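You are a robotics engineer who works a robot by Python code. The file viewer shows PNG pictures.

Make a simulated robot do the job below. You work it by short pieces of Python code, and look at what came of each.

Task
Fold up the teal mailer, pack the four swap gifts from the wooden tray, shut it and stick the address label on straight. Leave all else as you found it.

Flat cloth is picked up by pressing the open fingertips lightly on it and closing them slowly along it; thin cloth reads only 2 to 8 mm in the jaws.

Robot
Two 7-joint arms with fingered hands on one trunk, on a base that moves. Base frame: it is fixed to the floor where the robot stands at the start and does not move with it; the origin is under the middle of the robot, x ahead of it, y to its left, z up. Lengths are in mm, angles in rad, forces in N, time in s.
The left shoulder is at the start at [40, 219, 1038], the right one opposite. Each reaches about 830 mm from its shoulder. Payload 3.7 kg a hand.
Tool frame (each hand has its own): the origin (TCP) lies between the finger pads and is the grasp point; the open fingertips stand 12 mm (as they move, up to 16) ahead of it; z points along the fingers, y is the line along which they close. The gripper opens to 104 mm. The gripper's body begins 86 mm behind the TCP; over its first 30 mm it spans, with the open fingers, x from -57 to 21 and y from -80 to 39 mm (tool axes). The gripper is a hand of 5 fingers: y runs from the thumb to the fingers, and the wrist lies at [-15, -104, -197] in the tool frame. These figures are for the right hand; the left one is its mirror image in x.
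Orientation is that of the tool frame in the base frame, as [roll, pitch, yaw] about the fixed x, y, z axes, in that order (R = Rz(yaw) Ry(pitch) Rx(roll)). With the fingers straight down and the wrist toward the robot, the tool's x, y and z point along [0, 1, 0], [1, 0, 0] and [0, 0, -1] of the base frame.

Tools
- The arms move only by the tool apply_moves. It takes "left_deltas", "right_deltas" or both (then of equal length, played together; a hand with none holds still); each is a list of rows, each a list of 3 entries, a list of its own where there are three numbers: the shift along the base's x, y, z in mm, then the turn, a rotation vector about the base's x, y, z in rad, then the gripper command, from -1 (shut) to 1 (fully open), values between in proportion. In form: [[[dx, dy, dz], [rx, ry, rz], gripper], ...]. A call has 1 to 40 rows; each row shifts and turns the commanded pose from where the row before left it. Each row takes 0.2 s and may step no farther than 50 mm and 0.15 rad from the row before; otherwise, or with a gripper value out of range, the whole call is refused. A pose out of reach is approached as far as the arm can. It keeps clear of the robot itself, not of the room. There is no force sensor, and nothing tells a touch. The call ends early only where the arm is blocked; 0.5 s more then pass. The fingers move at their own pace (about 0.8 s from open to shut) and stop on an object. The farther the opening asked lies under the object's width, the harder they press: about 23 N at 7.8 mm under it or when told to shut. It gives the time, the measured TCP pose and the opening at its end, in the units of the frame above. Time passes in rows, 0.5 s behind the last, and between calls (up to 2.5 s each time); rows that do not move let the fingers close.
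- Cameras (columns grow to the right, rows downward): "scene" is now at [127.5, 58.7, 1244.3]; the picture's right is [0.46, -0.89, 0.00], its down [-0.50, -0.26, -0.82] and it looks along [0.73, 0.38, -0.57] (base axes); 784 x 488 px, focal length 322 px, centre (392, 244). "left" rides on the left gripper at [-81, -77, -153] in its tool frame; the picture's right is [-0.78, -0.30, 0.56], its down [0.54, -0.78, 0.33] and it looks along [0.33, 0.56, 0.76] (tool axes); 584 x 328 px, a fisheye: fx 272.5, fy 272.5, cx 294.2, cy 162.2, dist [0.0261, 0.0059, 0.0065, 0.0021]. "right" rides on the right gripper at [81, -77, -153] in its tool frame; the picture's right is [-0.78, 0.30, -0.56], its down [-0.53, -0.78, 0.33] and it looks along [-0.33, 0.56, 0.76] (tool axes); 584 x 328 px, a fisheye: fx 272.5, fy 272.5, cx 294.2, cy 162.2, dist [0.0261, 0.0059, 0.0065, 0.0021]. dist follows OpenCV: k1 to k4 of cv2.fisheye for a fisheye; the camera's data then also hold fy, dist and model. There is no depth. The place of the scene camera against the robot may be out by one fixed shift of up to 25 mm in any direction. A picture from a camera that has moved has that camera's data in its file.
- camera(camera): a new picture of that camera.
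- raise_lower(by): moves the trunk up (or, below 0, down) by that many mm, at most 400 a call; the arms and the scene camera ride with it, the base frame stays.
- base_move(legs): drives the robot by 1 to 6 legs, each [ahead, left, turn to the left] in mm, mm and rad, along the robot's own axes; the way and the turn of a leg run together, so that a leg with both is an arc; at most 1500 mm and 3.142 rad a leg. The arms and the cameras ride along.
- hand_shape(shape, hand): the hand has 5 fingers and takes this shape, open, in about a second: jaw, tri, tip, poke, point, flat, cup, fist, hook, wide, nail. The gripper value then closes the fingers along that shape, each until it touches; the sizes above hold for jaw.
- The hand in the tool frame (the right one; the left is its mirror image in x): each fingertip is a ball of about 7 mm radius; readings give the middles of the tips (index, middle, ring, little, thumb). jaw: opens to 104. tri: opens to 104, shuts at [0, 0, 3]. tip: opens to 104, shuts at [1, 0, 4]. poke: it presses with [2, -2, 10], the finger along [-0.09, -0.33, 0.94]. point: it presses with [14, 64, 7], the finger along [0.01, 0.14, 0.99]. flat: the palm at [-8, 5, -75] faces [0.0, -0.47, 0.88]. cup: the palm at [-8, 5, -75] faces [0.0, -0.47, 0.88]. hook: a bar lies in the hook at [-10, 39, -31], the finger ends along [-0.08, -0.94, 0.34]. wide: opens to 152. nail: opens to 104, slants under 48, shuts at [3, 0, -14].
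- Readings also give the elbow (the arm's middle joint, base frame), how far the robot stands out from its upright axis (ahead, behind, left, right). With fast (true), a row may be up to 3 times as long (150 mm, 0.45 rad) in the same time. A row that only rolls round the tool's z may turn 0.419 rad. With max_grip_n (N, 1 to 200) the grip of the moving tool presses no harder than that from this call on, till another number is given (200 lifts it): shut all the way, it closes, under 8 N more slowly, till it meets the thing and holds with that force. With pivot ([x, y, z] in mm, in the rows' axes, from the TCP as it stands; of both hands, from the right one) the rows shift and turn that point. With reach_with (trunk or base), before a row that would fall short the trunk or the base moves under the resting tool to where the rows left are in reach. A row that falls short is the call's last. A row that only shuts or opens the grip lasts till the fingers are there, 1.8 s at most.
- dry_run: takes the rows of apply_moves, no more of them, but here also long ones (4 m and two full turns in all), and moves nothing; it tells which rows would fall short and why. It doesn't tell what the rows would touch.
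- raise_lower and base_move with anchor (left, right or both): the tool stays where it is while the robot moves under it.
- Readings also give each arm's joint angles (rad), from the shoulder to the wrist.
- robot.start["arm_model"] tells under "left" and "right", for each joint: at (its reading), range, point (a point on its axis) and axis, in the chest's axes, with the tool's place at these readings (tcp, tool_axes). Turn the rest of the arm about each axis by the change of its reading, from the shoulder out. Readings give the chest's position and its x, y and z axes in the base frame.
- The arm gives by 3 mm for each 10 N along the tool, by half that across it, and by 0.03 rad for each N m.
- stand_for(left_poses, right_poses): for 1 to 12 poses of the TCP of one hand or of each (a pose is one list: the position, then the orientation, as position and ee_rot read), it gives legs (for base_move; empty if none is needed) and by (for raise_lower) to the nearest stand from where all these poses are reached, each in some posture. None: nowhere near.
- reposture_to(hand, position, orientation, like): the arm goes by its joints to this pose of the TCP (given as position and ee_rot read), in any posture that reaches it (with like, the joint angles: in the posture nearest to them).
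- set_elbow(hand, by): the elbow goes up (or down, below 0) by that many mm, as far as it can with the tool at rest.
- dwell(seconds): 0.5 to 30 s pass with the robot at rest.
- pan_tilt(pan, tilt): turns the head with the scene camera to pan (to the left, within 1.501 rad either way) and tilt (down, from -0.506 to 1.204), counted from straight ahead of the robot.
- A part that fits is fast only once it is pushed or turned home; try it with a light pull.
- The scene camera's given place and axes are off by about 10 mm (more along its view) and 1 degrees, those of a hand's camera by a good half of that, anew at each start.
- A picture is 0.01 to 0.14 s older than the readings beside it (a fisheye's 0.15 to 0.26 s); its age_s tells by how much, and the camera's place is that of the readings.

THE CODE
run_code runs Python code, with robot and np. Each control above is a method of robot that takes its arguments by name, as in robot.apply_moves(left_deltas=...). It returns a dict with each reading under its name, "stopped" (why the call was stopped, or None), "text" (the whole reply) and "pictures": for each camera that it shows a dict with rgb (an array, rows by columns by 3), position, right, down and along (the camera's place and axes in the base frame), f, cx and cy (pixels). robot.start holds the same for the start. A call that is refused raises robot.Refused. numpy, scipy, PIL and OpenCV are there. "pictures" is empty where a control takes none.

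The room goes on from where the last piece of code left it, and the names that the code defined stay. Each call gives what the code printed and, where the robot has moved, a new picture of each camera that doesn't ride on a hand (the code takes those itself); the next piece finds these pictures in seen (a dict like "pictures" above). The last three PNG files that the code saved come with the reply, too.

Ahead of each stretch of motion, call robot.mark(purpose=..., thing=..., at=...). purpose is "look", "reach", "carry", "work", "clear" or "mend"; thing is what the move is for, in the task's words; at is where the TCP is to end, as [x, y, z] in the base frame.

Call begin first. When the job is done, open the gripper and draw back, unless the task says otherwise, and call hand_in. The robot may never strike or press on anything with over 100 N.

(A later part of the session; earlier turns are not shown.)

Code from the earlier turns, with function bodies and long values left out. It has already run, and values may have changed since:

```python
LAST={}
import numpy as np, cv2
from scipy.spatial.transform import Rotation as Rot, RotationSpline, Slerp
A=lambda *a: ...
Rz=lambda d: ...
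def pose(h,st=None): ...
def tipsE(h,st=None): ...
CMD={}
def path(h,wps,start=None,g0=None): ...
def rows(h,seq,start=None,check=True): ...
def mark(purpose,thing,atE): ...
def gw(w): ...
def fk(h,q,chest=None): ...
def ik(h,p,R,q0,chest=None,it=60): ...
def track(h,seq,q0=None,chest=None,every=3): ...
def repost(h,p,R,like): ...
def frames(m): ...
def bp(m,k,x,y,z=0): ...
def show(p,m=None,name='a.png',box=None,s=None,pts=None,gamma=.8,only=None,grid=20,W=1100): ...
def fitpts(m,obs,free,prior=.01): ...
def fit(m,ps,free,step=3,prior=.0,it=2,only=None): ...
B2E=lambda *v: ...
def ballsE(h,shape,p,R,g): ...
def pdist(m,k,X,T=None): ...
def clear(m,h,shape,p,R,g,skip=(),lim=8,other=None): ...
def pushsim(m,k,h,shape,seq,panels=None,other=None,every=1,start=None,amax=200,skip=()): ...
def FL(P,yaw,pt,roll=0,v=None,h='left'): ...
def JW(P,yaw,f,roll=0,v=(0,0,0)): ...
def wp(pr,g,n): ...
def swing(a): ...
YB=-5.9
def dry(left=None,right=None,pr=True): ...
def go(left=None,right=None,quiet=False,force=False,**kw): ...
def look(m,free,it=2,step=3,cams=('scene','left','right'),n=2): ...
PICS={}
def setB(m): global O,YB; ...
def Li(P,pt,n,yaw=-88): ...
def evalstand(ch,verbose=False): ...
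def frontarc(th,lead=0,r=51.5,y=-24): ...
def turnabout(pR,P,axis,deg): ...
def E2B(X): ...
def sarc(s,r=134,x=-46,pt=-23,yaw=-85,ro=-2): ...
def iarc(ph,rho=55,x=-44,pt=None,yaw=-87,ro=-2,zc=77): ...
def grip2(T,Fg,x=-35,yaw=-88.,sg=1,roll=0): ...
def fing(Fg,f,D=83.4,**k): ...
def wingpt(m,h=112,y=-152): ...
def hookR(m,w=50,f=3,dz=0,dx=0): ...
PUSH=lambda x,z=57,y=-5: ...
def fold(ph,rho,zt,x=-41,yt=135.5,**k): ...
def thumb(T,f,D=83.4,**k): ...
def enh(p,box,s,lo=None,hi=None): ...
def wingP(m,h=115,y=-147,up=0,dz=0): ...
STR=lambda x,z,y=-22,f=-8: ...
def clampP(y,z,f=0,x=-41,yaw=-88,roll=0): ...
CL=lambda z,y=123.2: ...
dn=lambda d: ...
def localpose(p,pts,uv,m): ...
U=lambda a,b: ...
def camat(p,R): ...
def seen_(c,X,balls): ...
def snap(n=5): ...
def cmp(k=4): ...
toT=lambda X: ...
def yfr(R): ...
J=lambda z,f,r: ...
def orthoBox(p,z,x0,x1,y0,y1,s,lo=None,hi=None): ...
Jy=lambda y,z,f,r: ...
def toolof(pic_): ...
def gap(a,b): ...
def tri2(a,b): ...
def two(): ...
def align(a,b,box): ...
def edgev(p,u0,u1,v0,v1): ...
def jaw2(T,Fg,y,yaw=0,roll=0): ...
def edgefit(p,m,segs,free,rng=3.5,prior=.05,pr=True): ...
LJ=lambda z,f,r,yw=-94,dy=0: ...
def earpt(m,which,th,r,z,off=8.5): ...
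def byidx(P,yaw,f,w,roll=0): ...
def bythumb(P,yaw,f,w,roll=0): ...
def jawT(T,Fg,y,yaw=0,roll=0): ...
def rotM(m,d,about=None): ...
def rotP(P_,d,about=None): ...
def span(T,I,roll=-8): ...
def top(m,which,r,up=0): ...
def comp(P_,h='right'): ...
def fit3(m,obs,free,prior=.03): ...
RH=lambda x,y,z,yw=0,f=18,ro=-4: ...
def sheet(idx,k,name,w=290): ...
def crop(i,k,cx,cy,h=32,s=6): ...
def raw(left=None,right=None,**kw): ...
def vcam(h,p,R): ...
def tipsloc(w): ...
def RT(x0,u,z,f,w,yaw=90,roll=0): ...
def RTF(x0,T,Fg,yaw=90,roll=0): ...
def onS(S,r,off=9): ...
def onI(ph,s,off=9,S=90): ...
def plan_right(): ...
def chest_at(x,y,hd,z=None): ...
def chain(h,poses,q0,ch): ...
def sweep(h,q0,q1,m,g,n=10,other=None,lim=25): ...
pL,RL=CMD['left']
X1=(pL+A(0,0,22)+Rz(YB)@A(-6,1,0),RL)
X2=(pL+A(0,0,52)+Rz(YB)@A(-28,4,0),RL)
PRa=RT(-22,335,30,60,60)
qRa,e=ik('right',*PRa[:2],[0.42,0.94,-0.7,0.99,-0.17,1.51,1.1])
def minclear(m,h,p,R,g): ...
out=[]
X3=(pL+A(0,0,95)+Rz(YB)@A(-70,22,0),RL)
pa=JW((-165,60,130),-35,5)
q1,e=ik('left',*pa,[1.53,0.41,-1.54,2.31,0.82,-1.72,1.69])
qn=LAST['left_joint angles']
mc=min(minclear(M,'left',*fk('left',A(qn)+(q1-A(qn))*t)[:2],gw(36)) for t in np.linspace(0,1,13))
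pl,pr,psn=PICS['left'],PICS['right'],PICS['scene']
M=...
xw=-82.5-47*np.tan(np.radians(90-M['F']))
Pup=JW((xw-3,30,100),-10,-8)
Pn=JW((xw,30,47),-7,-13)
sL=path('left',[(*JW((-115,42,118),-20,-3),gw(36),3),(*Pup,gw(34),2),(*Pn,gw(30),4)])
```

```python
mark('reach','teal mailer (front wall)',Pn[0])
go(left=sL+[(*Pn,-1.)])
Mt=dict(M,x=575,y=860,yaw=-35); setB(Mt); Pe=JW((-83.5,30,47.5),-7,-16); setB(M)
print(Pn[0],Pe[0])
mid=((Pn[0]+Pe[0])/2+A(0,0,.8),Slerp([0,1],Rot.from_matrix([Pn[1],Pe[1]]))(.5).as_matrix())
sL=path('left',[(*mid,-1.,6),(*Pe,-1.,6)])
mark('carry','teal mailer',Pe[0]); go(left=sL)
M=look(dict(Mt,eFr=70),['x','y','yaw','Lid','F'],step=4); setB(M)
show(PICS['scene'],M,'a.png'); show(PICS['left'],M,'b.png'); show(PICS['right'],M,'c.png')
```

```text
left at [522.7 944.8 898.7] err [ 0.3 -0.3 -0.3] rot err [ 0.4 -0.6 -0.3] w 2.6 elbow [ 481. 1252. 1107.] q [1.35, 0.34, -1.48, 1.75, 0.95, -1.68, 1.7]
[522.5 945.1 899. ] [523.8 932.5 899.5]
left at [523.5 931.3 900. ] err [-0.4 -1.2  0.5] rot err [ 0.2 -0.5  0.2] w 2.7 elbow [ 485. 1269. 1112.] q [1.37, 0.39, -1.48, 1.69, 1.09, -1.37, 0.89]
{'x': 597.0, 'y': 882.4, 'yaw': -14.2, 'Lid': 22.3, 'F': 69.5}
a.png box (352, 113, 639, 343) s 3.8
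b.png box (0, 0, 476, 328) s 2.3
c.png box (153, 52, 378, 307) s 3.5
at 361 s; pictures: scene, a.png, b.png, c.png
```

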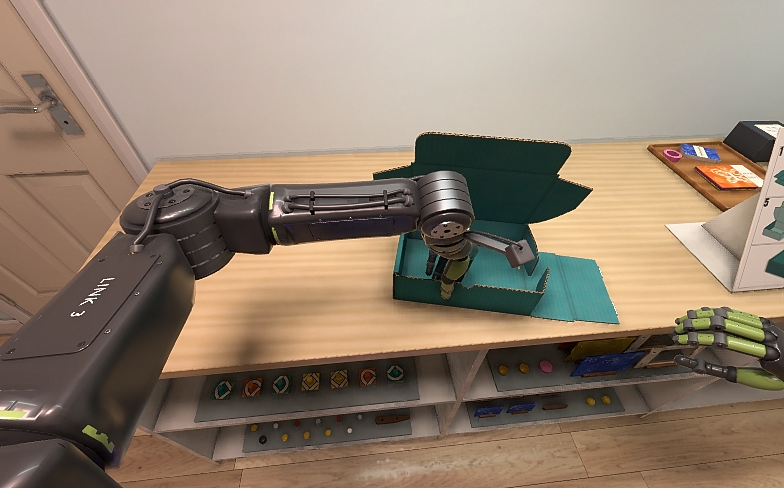

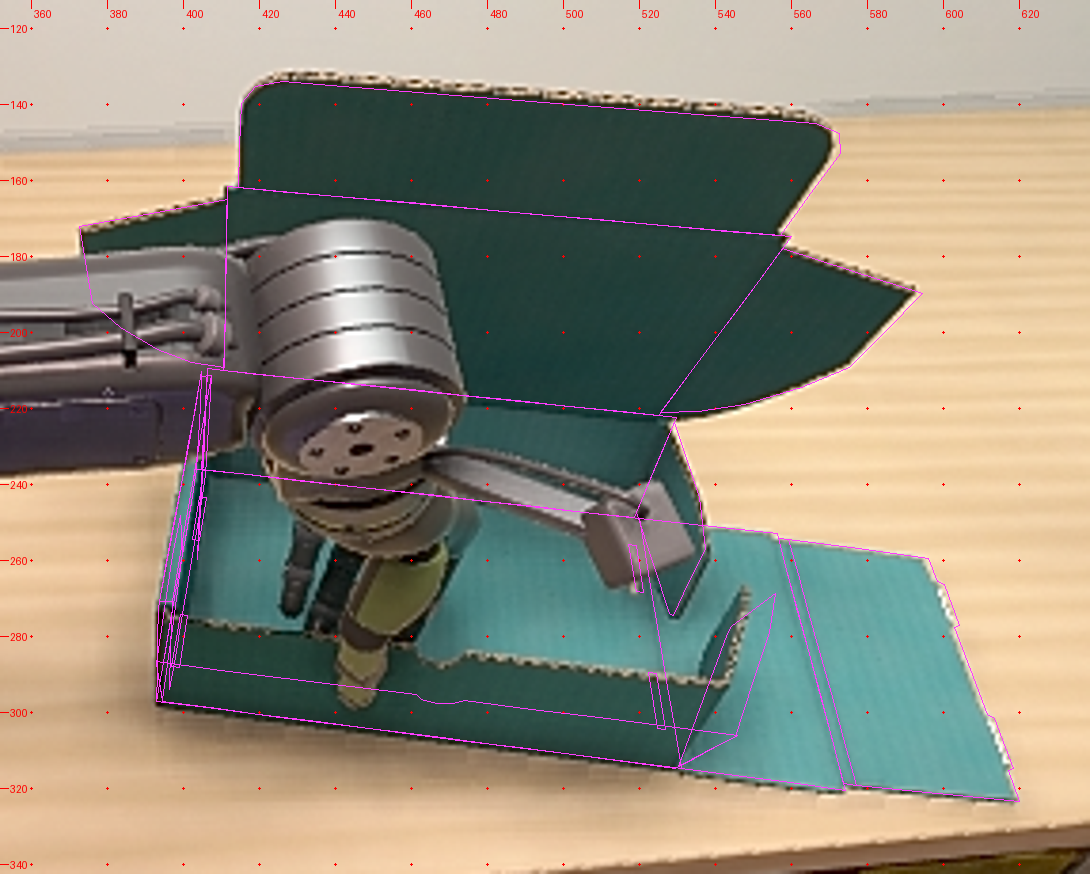

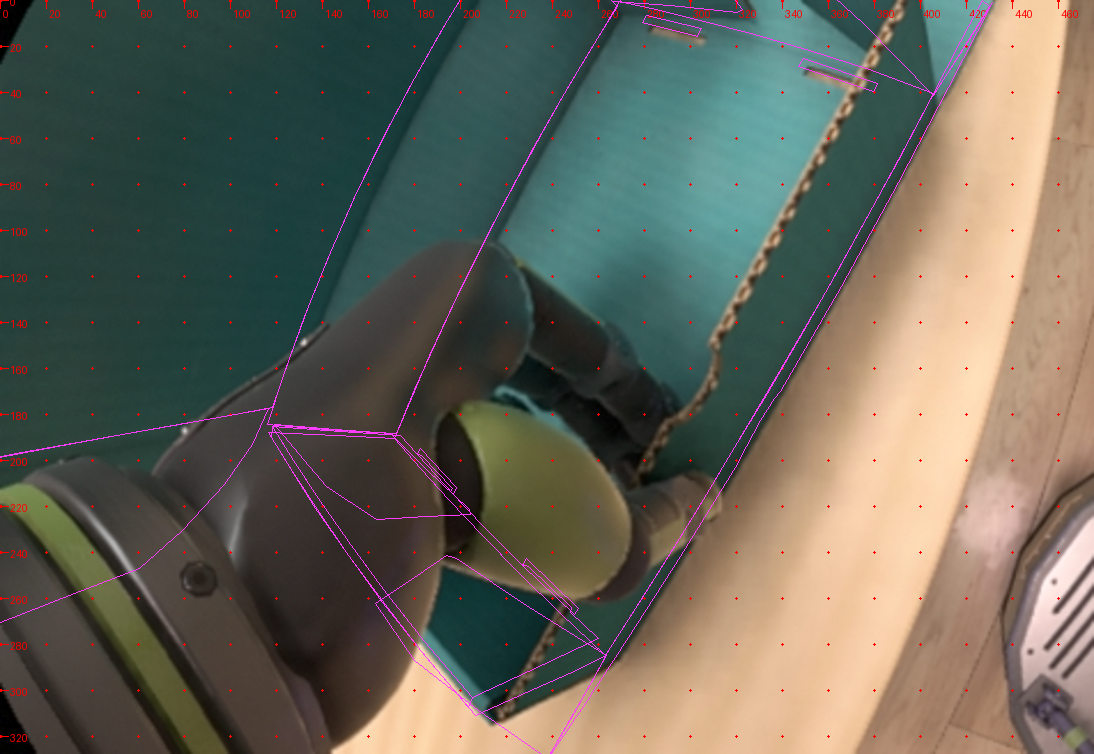

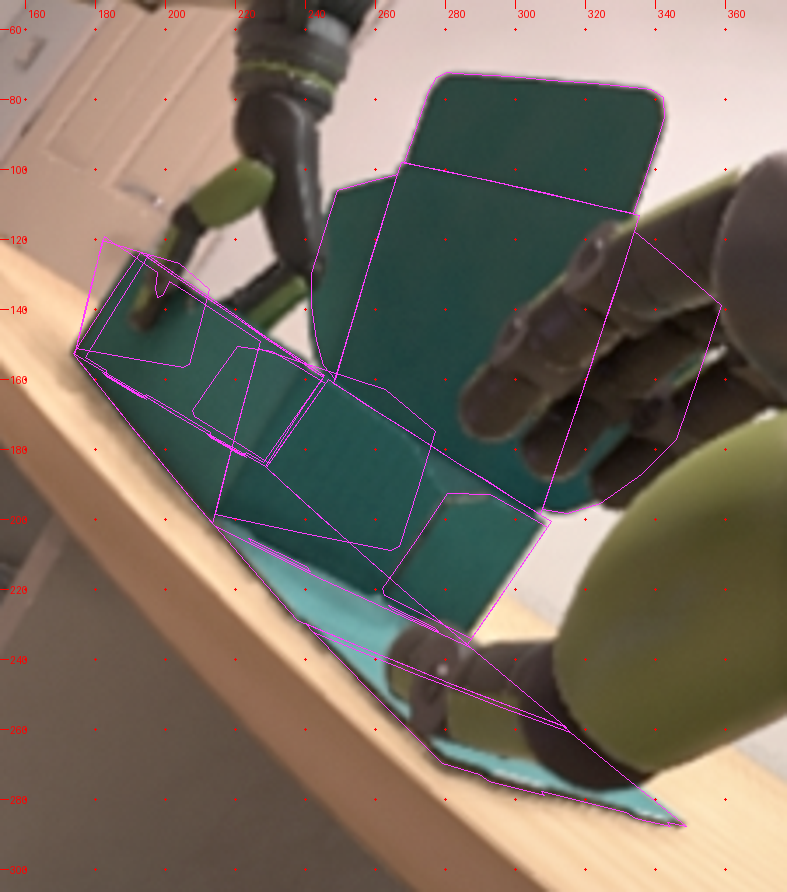

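```python
M['F']=88.5
p0,R0=CMD['left']; Pe=(A(501.5,940,899.7),Rz(-19)@R0)
sL=path('left',[(*Pe,-1.,7)]); track('left',sL,every=7)
mark('carry','teal mailer',Pe[0]); go(left=sL)
M=look(dict(M,x=558,y=870,yaw=-31),['x','y','yaw','Lid'],step=4); setB(M)
show(PICS['scene'],M,'a.png'); show(PICS['left'],M,'b.png'); show(PICS['right'],M,'c.png')
print(E2B(tipsE('left')).round(1),yfr(pose('left')[1]))
```

```text
6 [502. 940. 900.] elb [ 483. 1281. 1114.] wr [ 492.  988. 1118.] q [1.36, 0.44, -1.48, 1.75, 1.19, -1.29, 0.57] margin 0.72 j6 
left at [500.4 940.3 899.1] err [-1.1  0.3 -0.6] rot err [-0.3 -0.2  0.6] w 2.2 elbow [ 483. 1284. 1111.] q [1.36, 0.44, -1.47, 1.75, 1.18, -1.3, 0.58]
{'x': 548.2, 'y': 867.5, 'yaw': -36.5, 'Lid': 21.6}
a.png box (376, 117, 662, 428) s 2.8
b.png box (0, 0, 498, 327) s 2.2
c.png box (113, 25, 355, 310) s 3.1
[[-78.1  22.4  41.4]
 [-74.8  39.7  44.5]
 [-71.5  55.3  48.2]
 [-58.3  67.3  57.3]
 [-89.5  32.9  48.2]] [-23.9 -15.7   0.1]
at 363 s; pictures: scene, a.png, b.png, c.png
```

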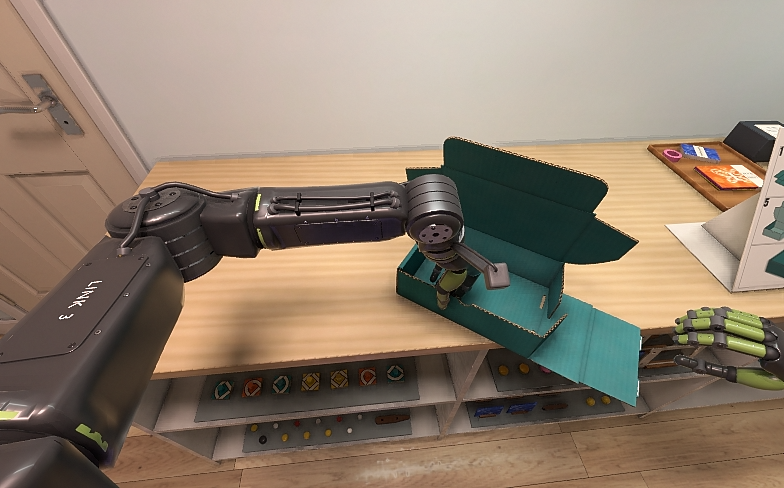

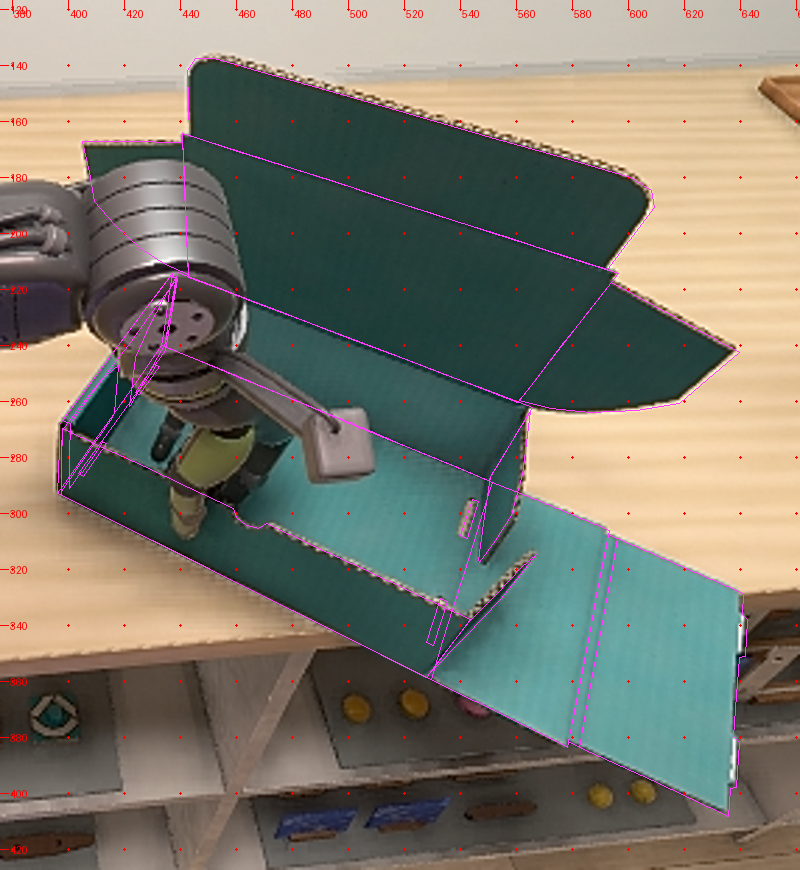

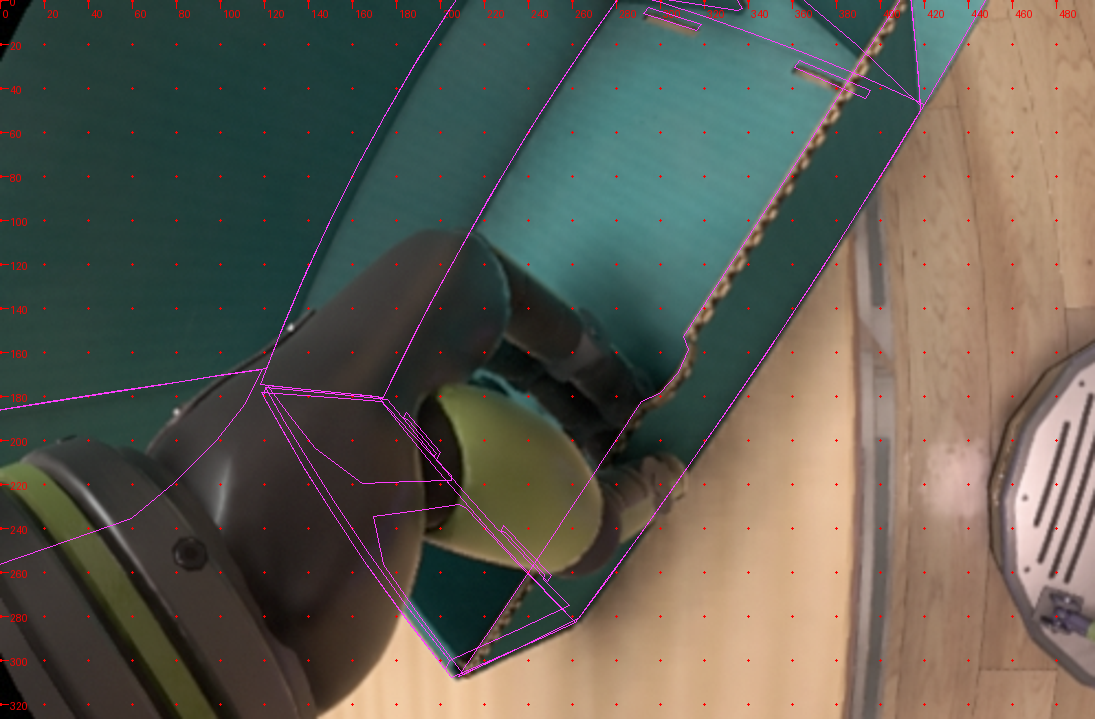

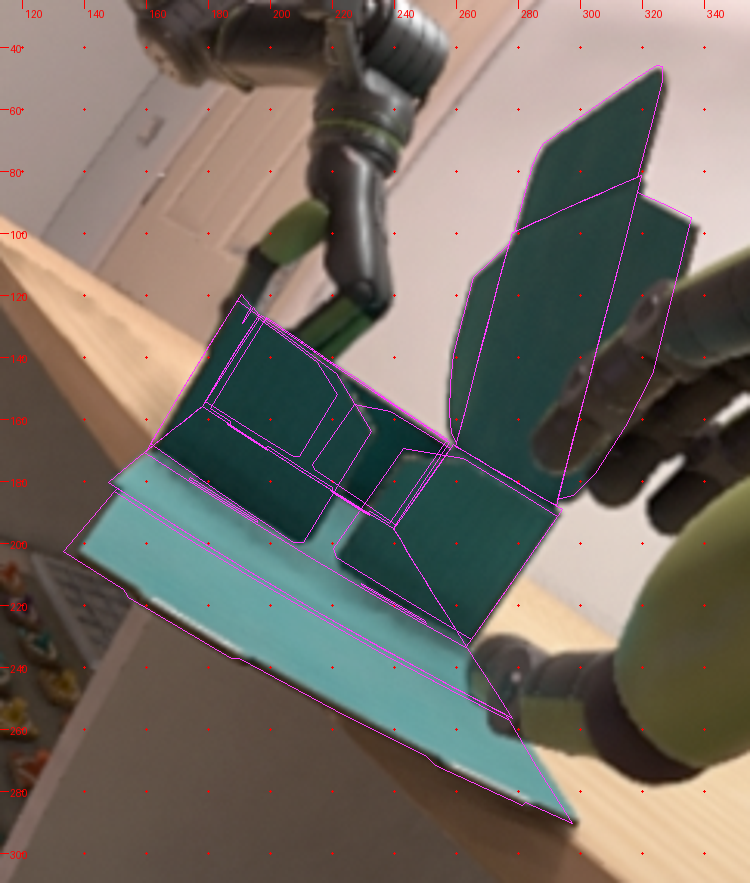

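```python
W=plan_right()
wp=[(*W[0][0],3)]+[(*w[0],w[1]) for w in W[1:5]]
sR=path('right',wp)
p0,R0=CMD['left']; PLp=(p0+A(0,0,-4),R0)
sL=path('left',[(*PLp,-1.,3)])
for s in sR[:8]: print(E2B(s[0]+s[1]@tipsloc(60)[0]).round(0),clear(M,'right','jaw',*s,lim=10))
allR=path('right',[(*W[0][0],3)]+[(*w[0],w[1]) for w in W[1:]])
track('right',allR,every=5); print(dry(right=allR))
```

```text
[  -2. -318.    7.] []
[ -14. -309.  -10.] []
[ -22. -300.  -17.] []
[ -25. -287.  -17.] ['Ir-thumb 9']
[ -23. -273.  -16.] ['Ir-thumb 5']
[ -22. -265.  -15.] ['Ir-thumb 1']
[ -22. -265.   -5.] ['Ir-thumb -7']
[ -22. -265.   11.] ['Ir-thumb 3']
4 [375. 673. 871.] elb [  12.  571. 1004.] wr [255. 485. 863.] q [0.26, 1.02, -0.67, 1.25, -0.1, 1.34, 1.02] margin 0.67 j6 
9 [389. 689. 929.] elb [  -3.  547. 1055.] wr [269. 502. 955.] q [0.31, 1.2, -0.67, 1.55, -0.13, 1.08, 1.18] margin 0.93 j6 
14 [425. 725. 976.] elb [  30.  531. 1097.] wr [ 322.  560. 1086.] q [0.78, 1.25, -0.88, 1.81, -0.72, 0.82, 1.89] margin 0.71 j4 
19 [479. 718. 987.] elb [  97.  538. 1094.] wr [ 387.  568. 1125.] q [1.04, 1.07, -0.99, 1.64, -0.99, 0.97, 2.15] margin 0.85 j7 
24 [ 485.  766. 1006.] elb [ 105.  540. 1092.] wr [ 388.  609. 1133.] q [1.05, 1.04, -1.0, 1.75, -1.04, 0.86, 2.27] margin 0.73 j7 
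29 [ 481.  807. 1014.] elb [  83.  551. 1048.] wr [ 366.  626. 1076.] q [0.76, 1.01, -0.81, 1.83, -0.75, 0.66, 1.94] margin 0.68 j4 
34 [488. 813. 997.] elb [ 76. 595. 972.] wr [367. 625. 989.] q [0.44, 0.81, -0.55, 1.69, -0.5, 0.77, 1.52] margin 0.82 j4 
39 [470. 772. 954.] elb [ 58. 608. 955.] wr [350. 584. 931.] q [0.33, 0.77, -0.45, 1.52, -0.41, 1.0, 1.36] margin 0.99 j4 
44 [481. 783. 933.] elb [  88.  554. 1042.] wr [ 375.  615. 1035.] q [0.75, 0.99, -0.9, 1.72, -0.91, 0.73, 1.96] margin 0.79 j4 
49 [481. 783. 907.] elb [ 133.  552. 1079.] wr [ 407.  658. 1076.] q [1.07, 0.94, -1.19, 1.74, -1.36, 0.85, 2.45] margin 0.55 j7 
54 [475. 775. 886.] elb [ 149.  556. 1084.] wr [ 418.  673. 1076.] q [1.13, 0.9, -1.27, 1.73, -1.49, 0.94, 2.56] margin 0.44 j7 
56 [472. 771. 881.] elb [ 141.  554. 1082.] wr [ 412.  665. 1069.] q [1.1, 0.92, -1.26, 1.73, -1.46, 0.91, 2.52] margin 0.48 j7 
dry: ['every row is in reach']
True
at 363 s; pictures: scene
```

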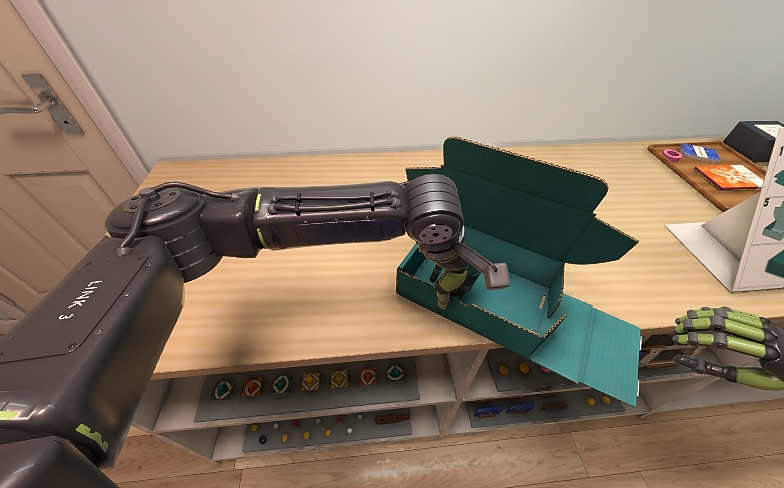

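```python
wp=[(*RT(-22,300,-19,64,60),3),(*RT(-22,265,-17,64,60),3)]+[(*w[0],w[1]+1) for w in W[2:5]]
sR=path('right',wp)
mark('work','teal mailer (right side wall)',sR[-1][0])
go(left=sL,right=sR)
M=look(dict(M,Sr=47,eFr=85,eBr=88),['x','y','yaw','Sr','Lid'],step=3); setB(M)
show(PICS['scene'],M,'a.png'); show(PICS['left'],M,'b.png'); show(PICS['right'],M,'c.png')
print(E2B(tipsE('right')).round(1))
```

```text
left at [501.8 938.  897.6] err [ 0.3 -2.   1.9] rot err [-0.5 -0.6  0.4] w 2.7 elbow [ 482. 1284. 1111.] q [1.35, 0.44, -1.48, 1.76, 1.17, -1.29, 0.58]
right at [411.8 723.  973.7] err [-2.5 -0.6  2. ] rot err [ 0.4 -0.1  0.3] w 70.3 elbow [  13.  541. 1099.] q [0.66, 1.29, -0.82, 1.81, -0.58, 0.82, 1.74]
{'x': 547.2, 'y': 864.0, 'yaw': -37.6, 'Sr': 46.7, 'Lid': 21.8}
a.png box (378, 117, 672, 382) s 3.3
b.png box (0, 0, 485, 323) s 2.3
c.png box (144, 19, 440, 323) s 2.9
[[ -27.7 -159.5  142.6]
 [ -10.1 -157.6  143.2]
 [   5.1 -159.9  146.2]
 [  20.1 -165.4  157.4]
 [ -20.2 -228.9   92.1]]
at 366 s; pictures: scene, a.png, b.png, c.png
```

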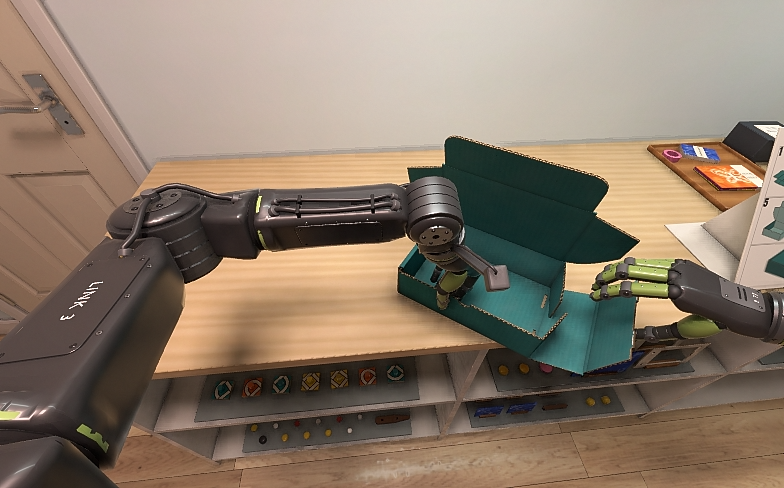

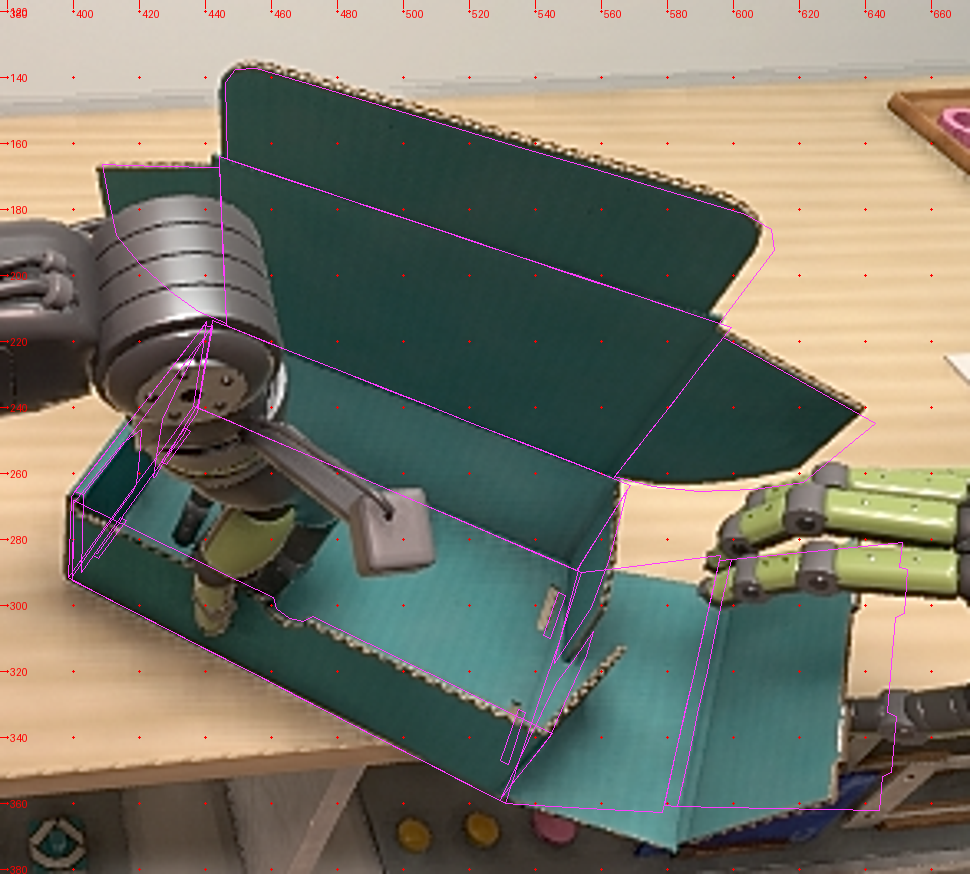

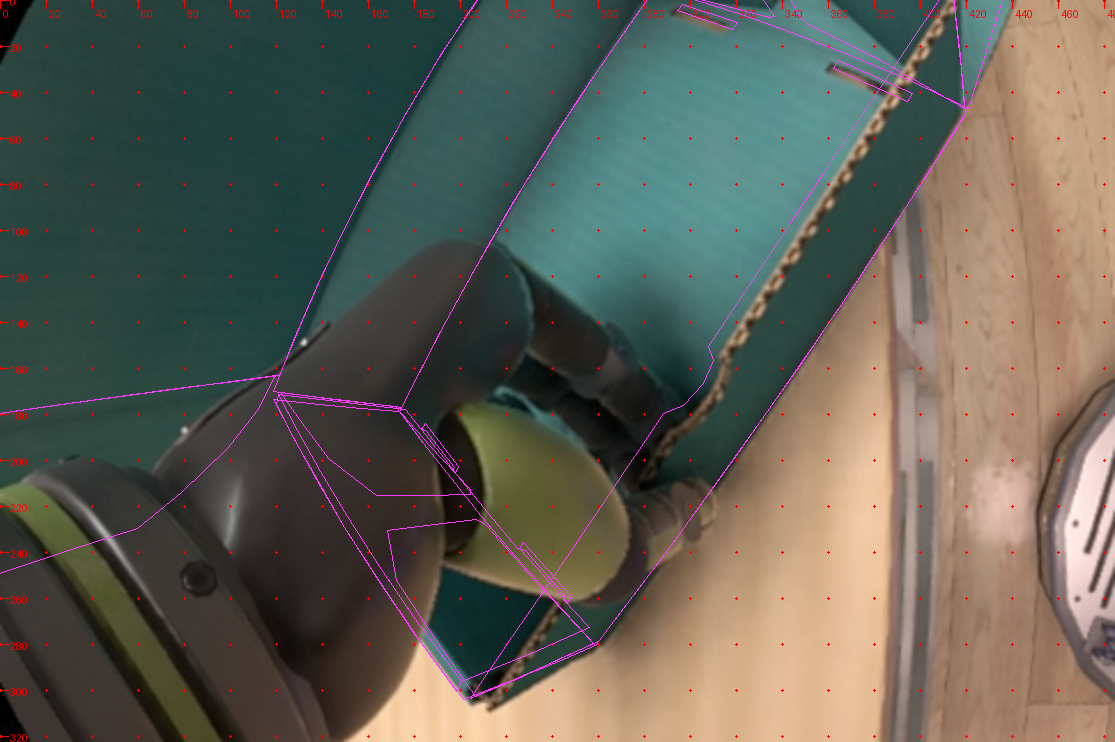

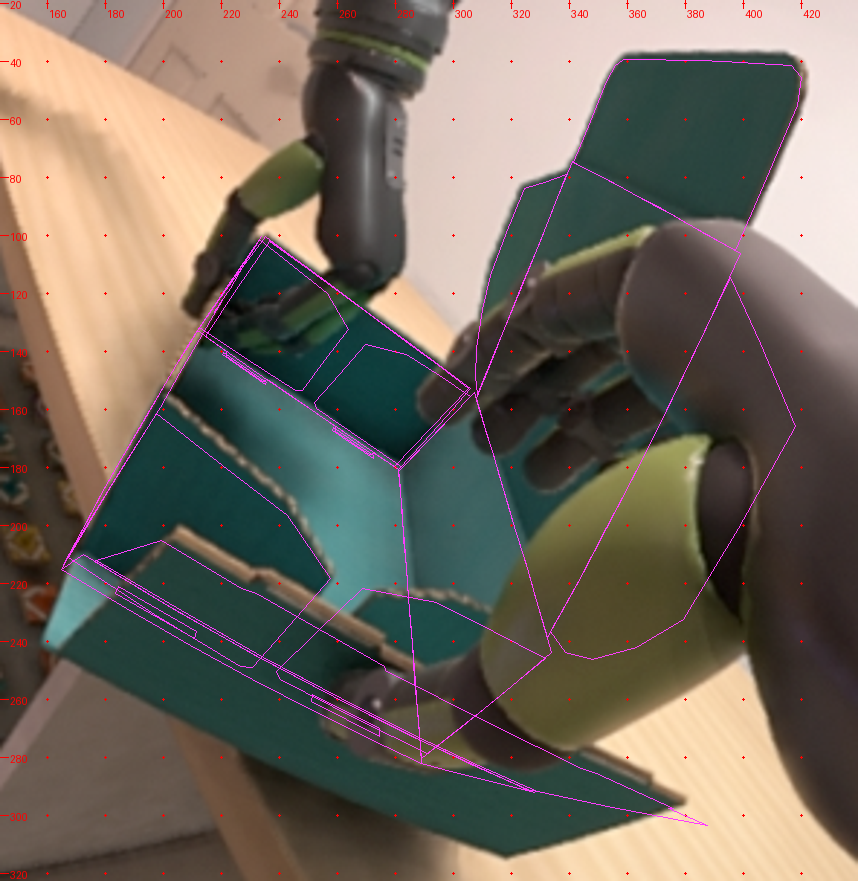

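```python
pl,pr,psn=PICS['left'],PICS['right'],PICS['scene']
M.update(Sr=27,Pr=14,Ir=30,eFr=70,eBr=84,F=86)
M=fit(M,[psn,pl,pr],['x','y','yaw','Sr','Ir','Lid'],step=2); setB(M)
M=fitpts(M,[(psn,'F',-156.5,-123.5,542.8,339.1),(psn,'eFr',-139,-200.5,567.4,313.4),(pr,'eFr',-139,-200.5,258.5,216),(pr,'F',-156.5,-123.5,201,155),(psn,'F',-156.5,123.5,399.5,270)],['F','eFr'])
show(psn,M,'a.png',box=(500,240,680,390)); show(pr,M,'b.png',box=(140,90,400,328)); show(pl,M,'c.png',box=(150,0,480,328))
```

```text
{'x': 549.1, 'y': 865.5, 'yaw': -37.3, 'Sr': 25.7, 'Ir': 31.6, 'Lid': 21.7}
{'F': 85.3, 'eFr': 75.7} res [ 0.3  0.8 -3.  -2.  -2.6  3.6 -4.5  1.8 -1.7 -0.3]
a.png box (500, 240, 680, 390) s 5.9
b.png box (140, 90, 400, 328) s 3.7
c.png box (150, 0, 480, 328) s 2.7
at 366 s; pictures: a.png, b.png, c.png
```

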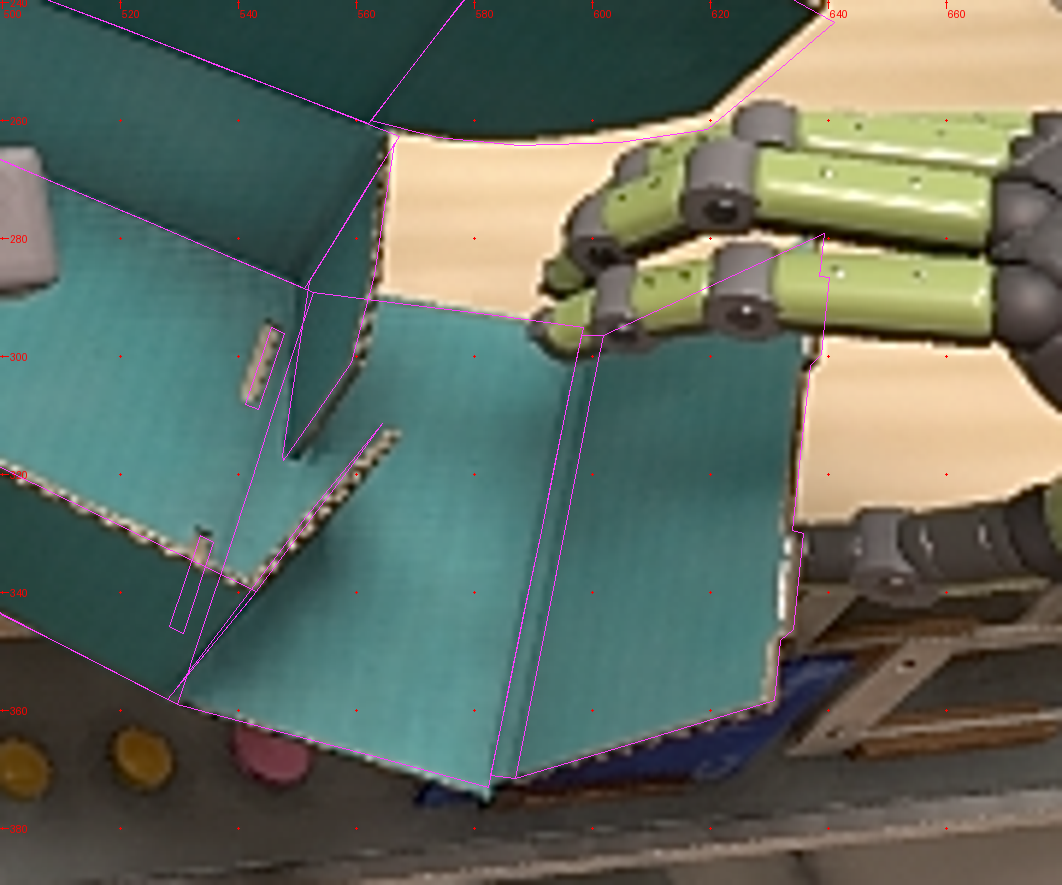

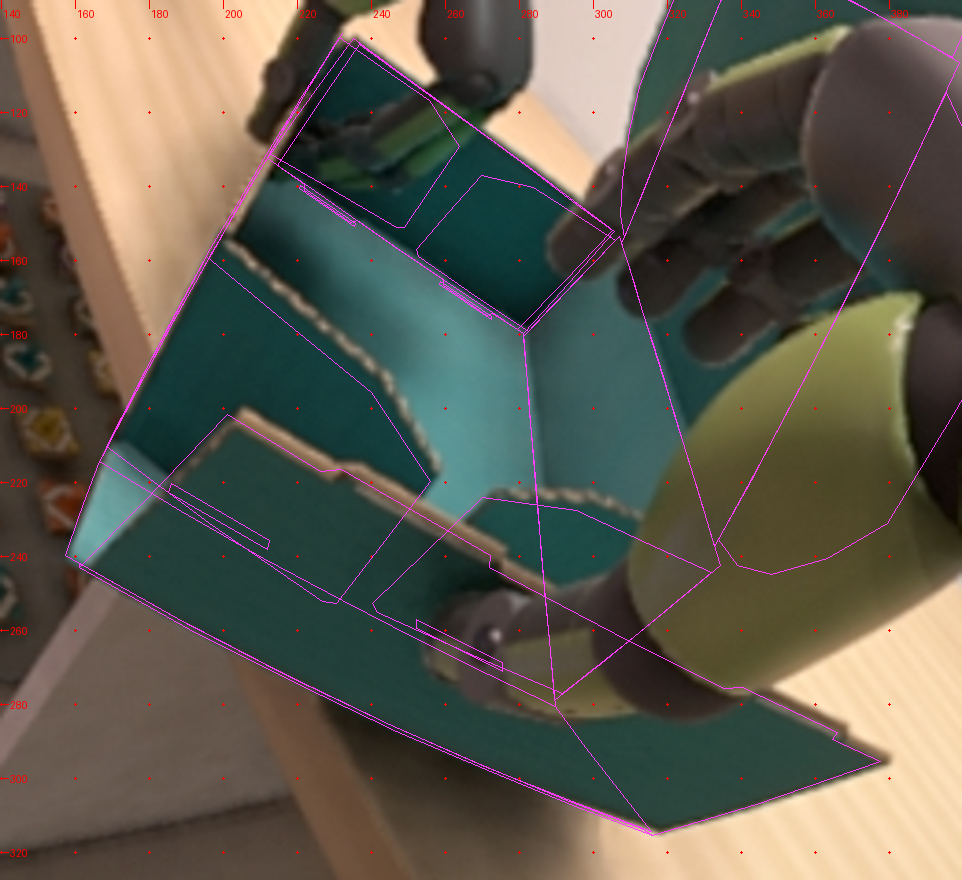

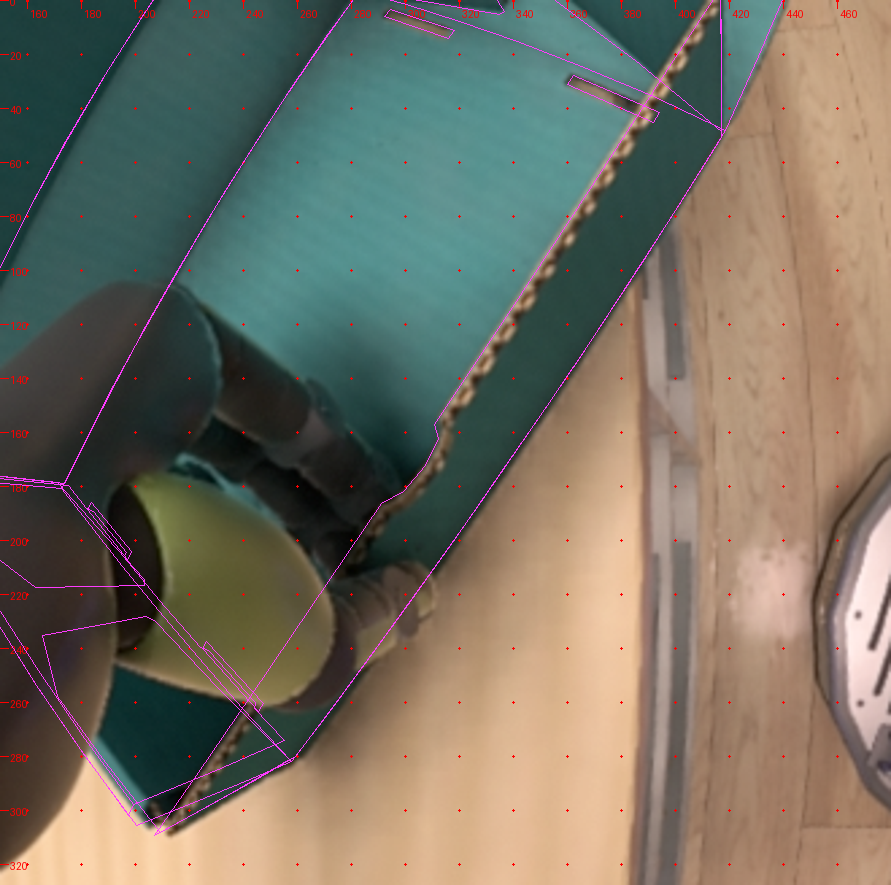

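```python
def st(S,th,r=58,s=40,x0=-20):
    return RTF(x0,onS(S,r),onI(th-S,s,S=S))
def mS(S,th,**k):
    ph=th-S; m=dict(M,Sr=S,Pr=ph*.31,Ir=ph*.69); m.update(k); return m
print(E2B(tipsE('right')).round(0))
W2=[(RT(-21,256,72,50,66),2,(22,50)),(RT(-20,284,42,68,55),2,(20,45)),(RT(-20,286,4,78,46),2,(20,45)),(RT(-20,246,0,82,46),2,(20,50)),
    (RTF(-20,(208,6),(204,68)),2,(20,92)),(st(23,120,s=38),2,(23,120)),(st(23,130,s=38),1,(23,130))]
W3=[(st(28,141),3,(28,141)),(st(38,151,s=42),3,(38,151)),(st(50,157,s=44),2,(50,157)),(st(62,162,s=45),2,(62,162)),(st(76,170,s=46),2,(76,170)),(st(89,182,57,47),2,(89,182))]
for (p,R,g),n,(S,th) in W2+W3:
    m=mS(S,th,eFr=max(75,min(90,75+(S-26)*.6)),eBr=86)
    tip=E2B(bp(m,'Ir',75.5,-281)); 
    print((S,th),'f %.0f w %.0f'%(yfr(R)[1],(g+1)*52),'tip',tip.round(0),'wing d %.1f'%pdist(m,'Wr',bp(m,'Ir',75.5,-281,-2)[None])[0][0],clear(m,'right','jaw',p,R,g,other=('left','jaw',*CMD['left'],-1),lim=6))
sR=path('right',[(*w[0],w[1]) for w in W2]); sR3=path('right',[(*w[0],w[1]) for w in W2+W3])
track('right',sR3); print(dry(right=sR3)); rows('right',sR3); 
```

```text
[[ -29. -162.  143.]
 [ -11. -160.  143.]
 [   4. -162.  146.]
 [  19. -168.  157.]
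 [ -22. -231.   92.]]
(22, 50) f 50 w 66 tip [  76. -248.   88.] wing d 85.1 []
(20, 45) f 68 w 55 tip [  75. -254.   81.] wing d 93.6 []
(20, 45) f 78 w 46 tip [  75. -254.   81.] wing d 93.6 []
(20, 50) f 82 w 46 tip [  76. -249.   85.] wing d 87.3 ['Ir-index -3']
(20, 92) f 86 w 47 tip [  75. -199.  103.] wing d 34.2 ['Ir-index -6']
(23, 120) f 85 w 43 tip [  75. -162.   98.] wing d 7.3 ['Sr-thumb 0', 'Ir-index -1']
(23, 130) f 88 w 40 tip [  75. -151.   91.] wing d 4.2 ['Sr-thumb 0', 'Ir-index -1']
(28, 141) f 78 w 40 tip [  76. -138.   87.] wing d 3.8 ['Sr-thumb 0', 'Ir-index -1']
(38, 151) f 67 w 42 tip [  75. -123.   88.] wing d 3.5 ['Sr-thumb 0', 'Ir-middle -1']
(50, 157) f 58 w 45 tip [  76. -107.   92.] wing d 6.0 ['Sr-thumb 0', 'Ir-middle -1']
(62, 162) f 50 w 48 tip [ 75. -91.  95.] wing d 21.8 ['Sr-thumb 0', 'Ir-index -1']
(76, 170) f 40 w 50 tip [ 75. -70.  91.] wing d 42.9 ['Sr-thumb 0', 'Ir-index -1']
(89, 182) f 28 w 52 tip [ 75. -51.  78.] wing d 62.8 ['eFr-thumb 4', 'Sr-thumb 0', 'Ir-middle -1']
2 [378. 674. 944.] elb [ -12.  545. 1065.] wr [255. 488. 956.] q [0.27, 1.25, -0.65, 1.54, -0.02, 1.14, 1.12] margin 0.87 j6 
5 [362. 653. 886.] elb [ 23. 585. 983.] wr [244. 473. 825.] q [0.26, 0.94, -0.66, 1.07, 0.05, 1.59, 0.98] margin 0.42 j6 
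8 [397. 698. 885.] elb [ 47. 607. 955.] wr [283. 525. 801.] q [0.3, 0.81, -0.67, 1.07, 0.05, 1.55, 0.94] margin 0.46 j6 
11 [419. 728. 895.] elb [ 77. 638. 929.] wr [317. 569. 774.] q [0.34, 0.65, -0.66, 0.99, 0.1, 1.63, 0.92] margin 0.38 j6 
14 [423. 734. 897.] elb [ 51. 607. 956.] wr [308. 557. 823.] q [0.32, 0.8, -0.69, 1.21, 0.02, 1.37, 0.94] margin 0.64 j6 
17 [428. 740. 904.] elb [ 37. 583. 985.] wr [306. 555. 872.] q [0.33, 0.93, -0.72, 1.4, -0.04, 1.15, 1.0] margin 0.86 j6 
20 [438. 753. 918.] elb [  35.  561. 1021.] wr [315. 567. 935.] q [0.44, 1.05, -0.8, 1.59, -0.16, 0.9, 1.16] margin 0.92 j4 
23 [451. 770. 928.] elb [  50.  546. 1054.] wr [334. 591. 993.] q [0.66, 1.11, -0.97, 1.73, -0.4, 0.69, 1.45] margin 0.78 j4 
26 [468. 792. 927.] elb [  94.  538. 1096.] wr [ 368.  635. 1052.] q [1.09, 1.09, -1.34, 1.82, -0.88, 0.57, 2.04] margin 0.70 j4 
dry: ['every row is in reach']
True
Traceback (most recent call last):
  File "code236", line 14, in <module>
    track('right',sR3); print(dry(right=sR3)); rows('right',sR3);
                                               ~~~~^^^^^^^^^^^^^
AssertionError: ('right', 2, np.float64(27.058433735518456), np.float64(0.15707963267949))
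at 366 s; pictures: scene
```

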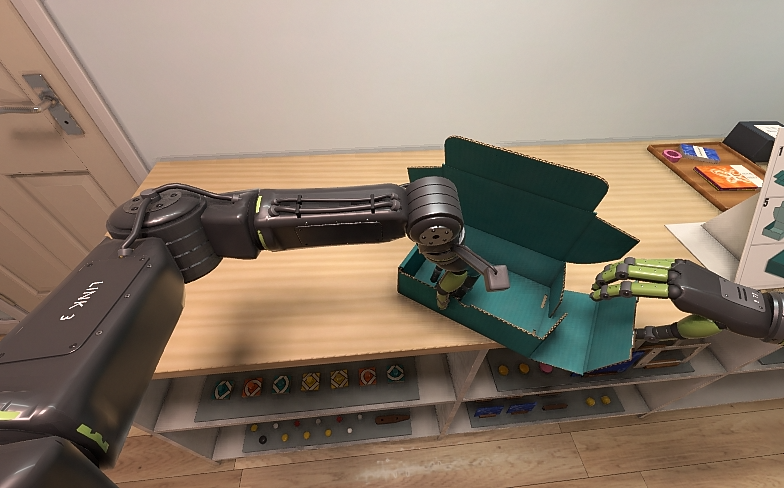

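```python
sR=path('right',[(*RT(-21,256,72,50,64),2),(*RT(-20,288,42,66,54),2)])
mark('mend','teal mailer (right side wall)',sR[-1][0]); go(right=sR)
M=look(mS(20,45),['x','y','yaw','Sr','Ir'],step=3); setB(M)
show(PICS['scene'],M,'a.png',box=(480,230,700,420)); show(PICS['right'],M,'b.png',box=(120,60,420,328))
print(E2B(bp(M,'Ir',0,-283.5)).round(0),E2B(bp(M,'Sr',0,-201.5)).round(0),E2B(tipsE('right')).round(0))
```

```text
right at [365.9 658.8 928.9] err [0.4 1.3 2.2] rot err [ 0.1 -0.3  0.2] w 54.8 elbow [  -6.  560. 1046.] q [0.22, 1.16, -0.63, 1.38, 0.03, 1.32, 1.04]
{'x': 549.5, 'y': 867.3, 'yaw': -38.0, 'Sr': 3.2, 'Ir': 22.4}
a.png box (480, 230, 700, 420) s 4.6
b.png box (120, 60, 420, 328) s 3.3
[  -0. -271.   47.] [  -0. -201.    4.] [[ -23. -260.  107.]
 [  -6. -260.  106.]
 [  11. -262.  109.]
 [  27. -273.  116.]
 [ -16. -289.   43.]]
at 368 s; pictures: scene, a.png, b.png
```

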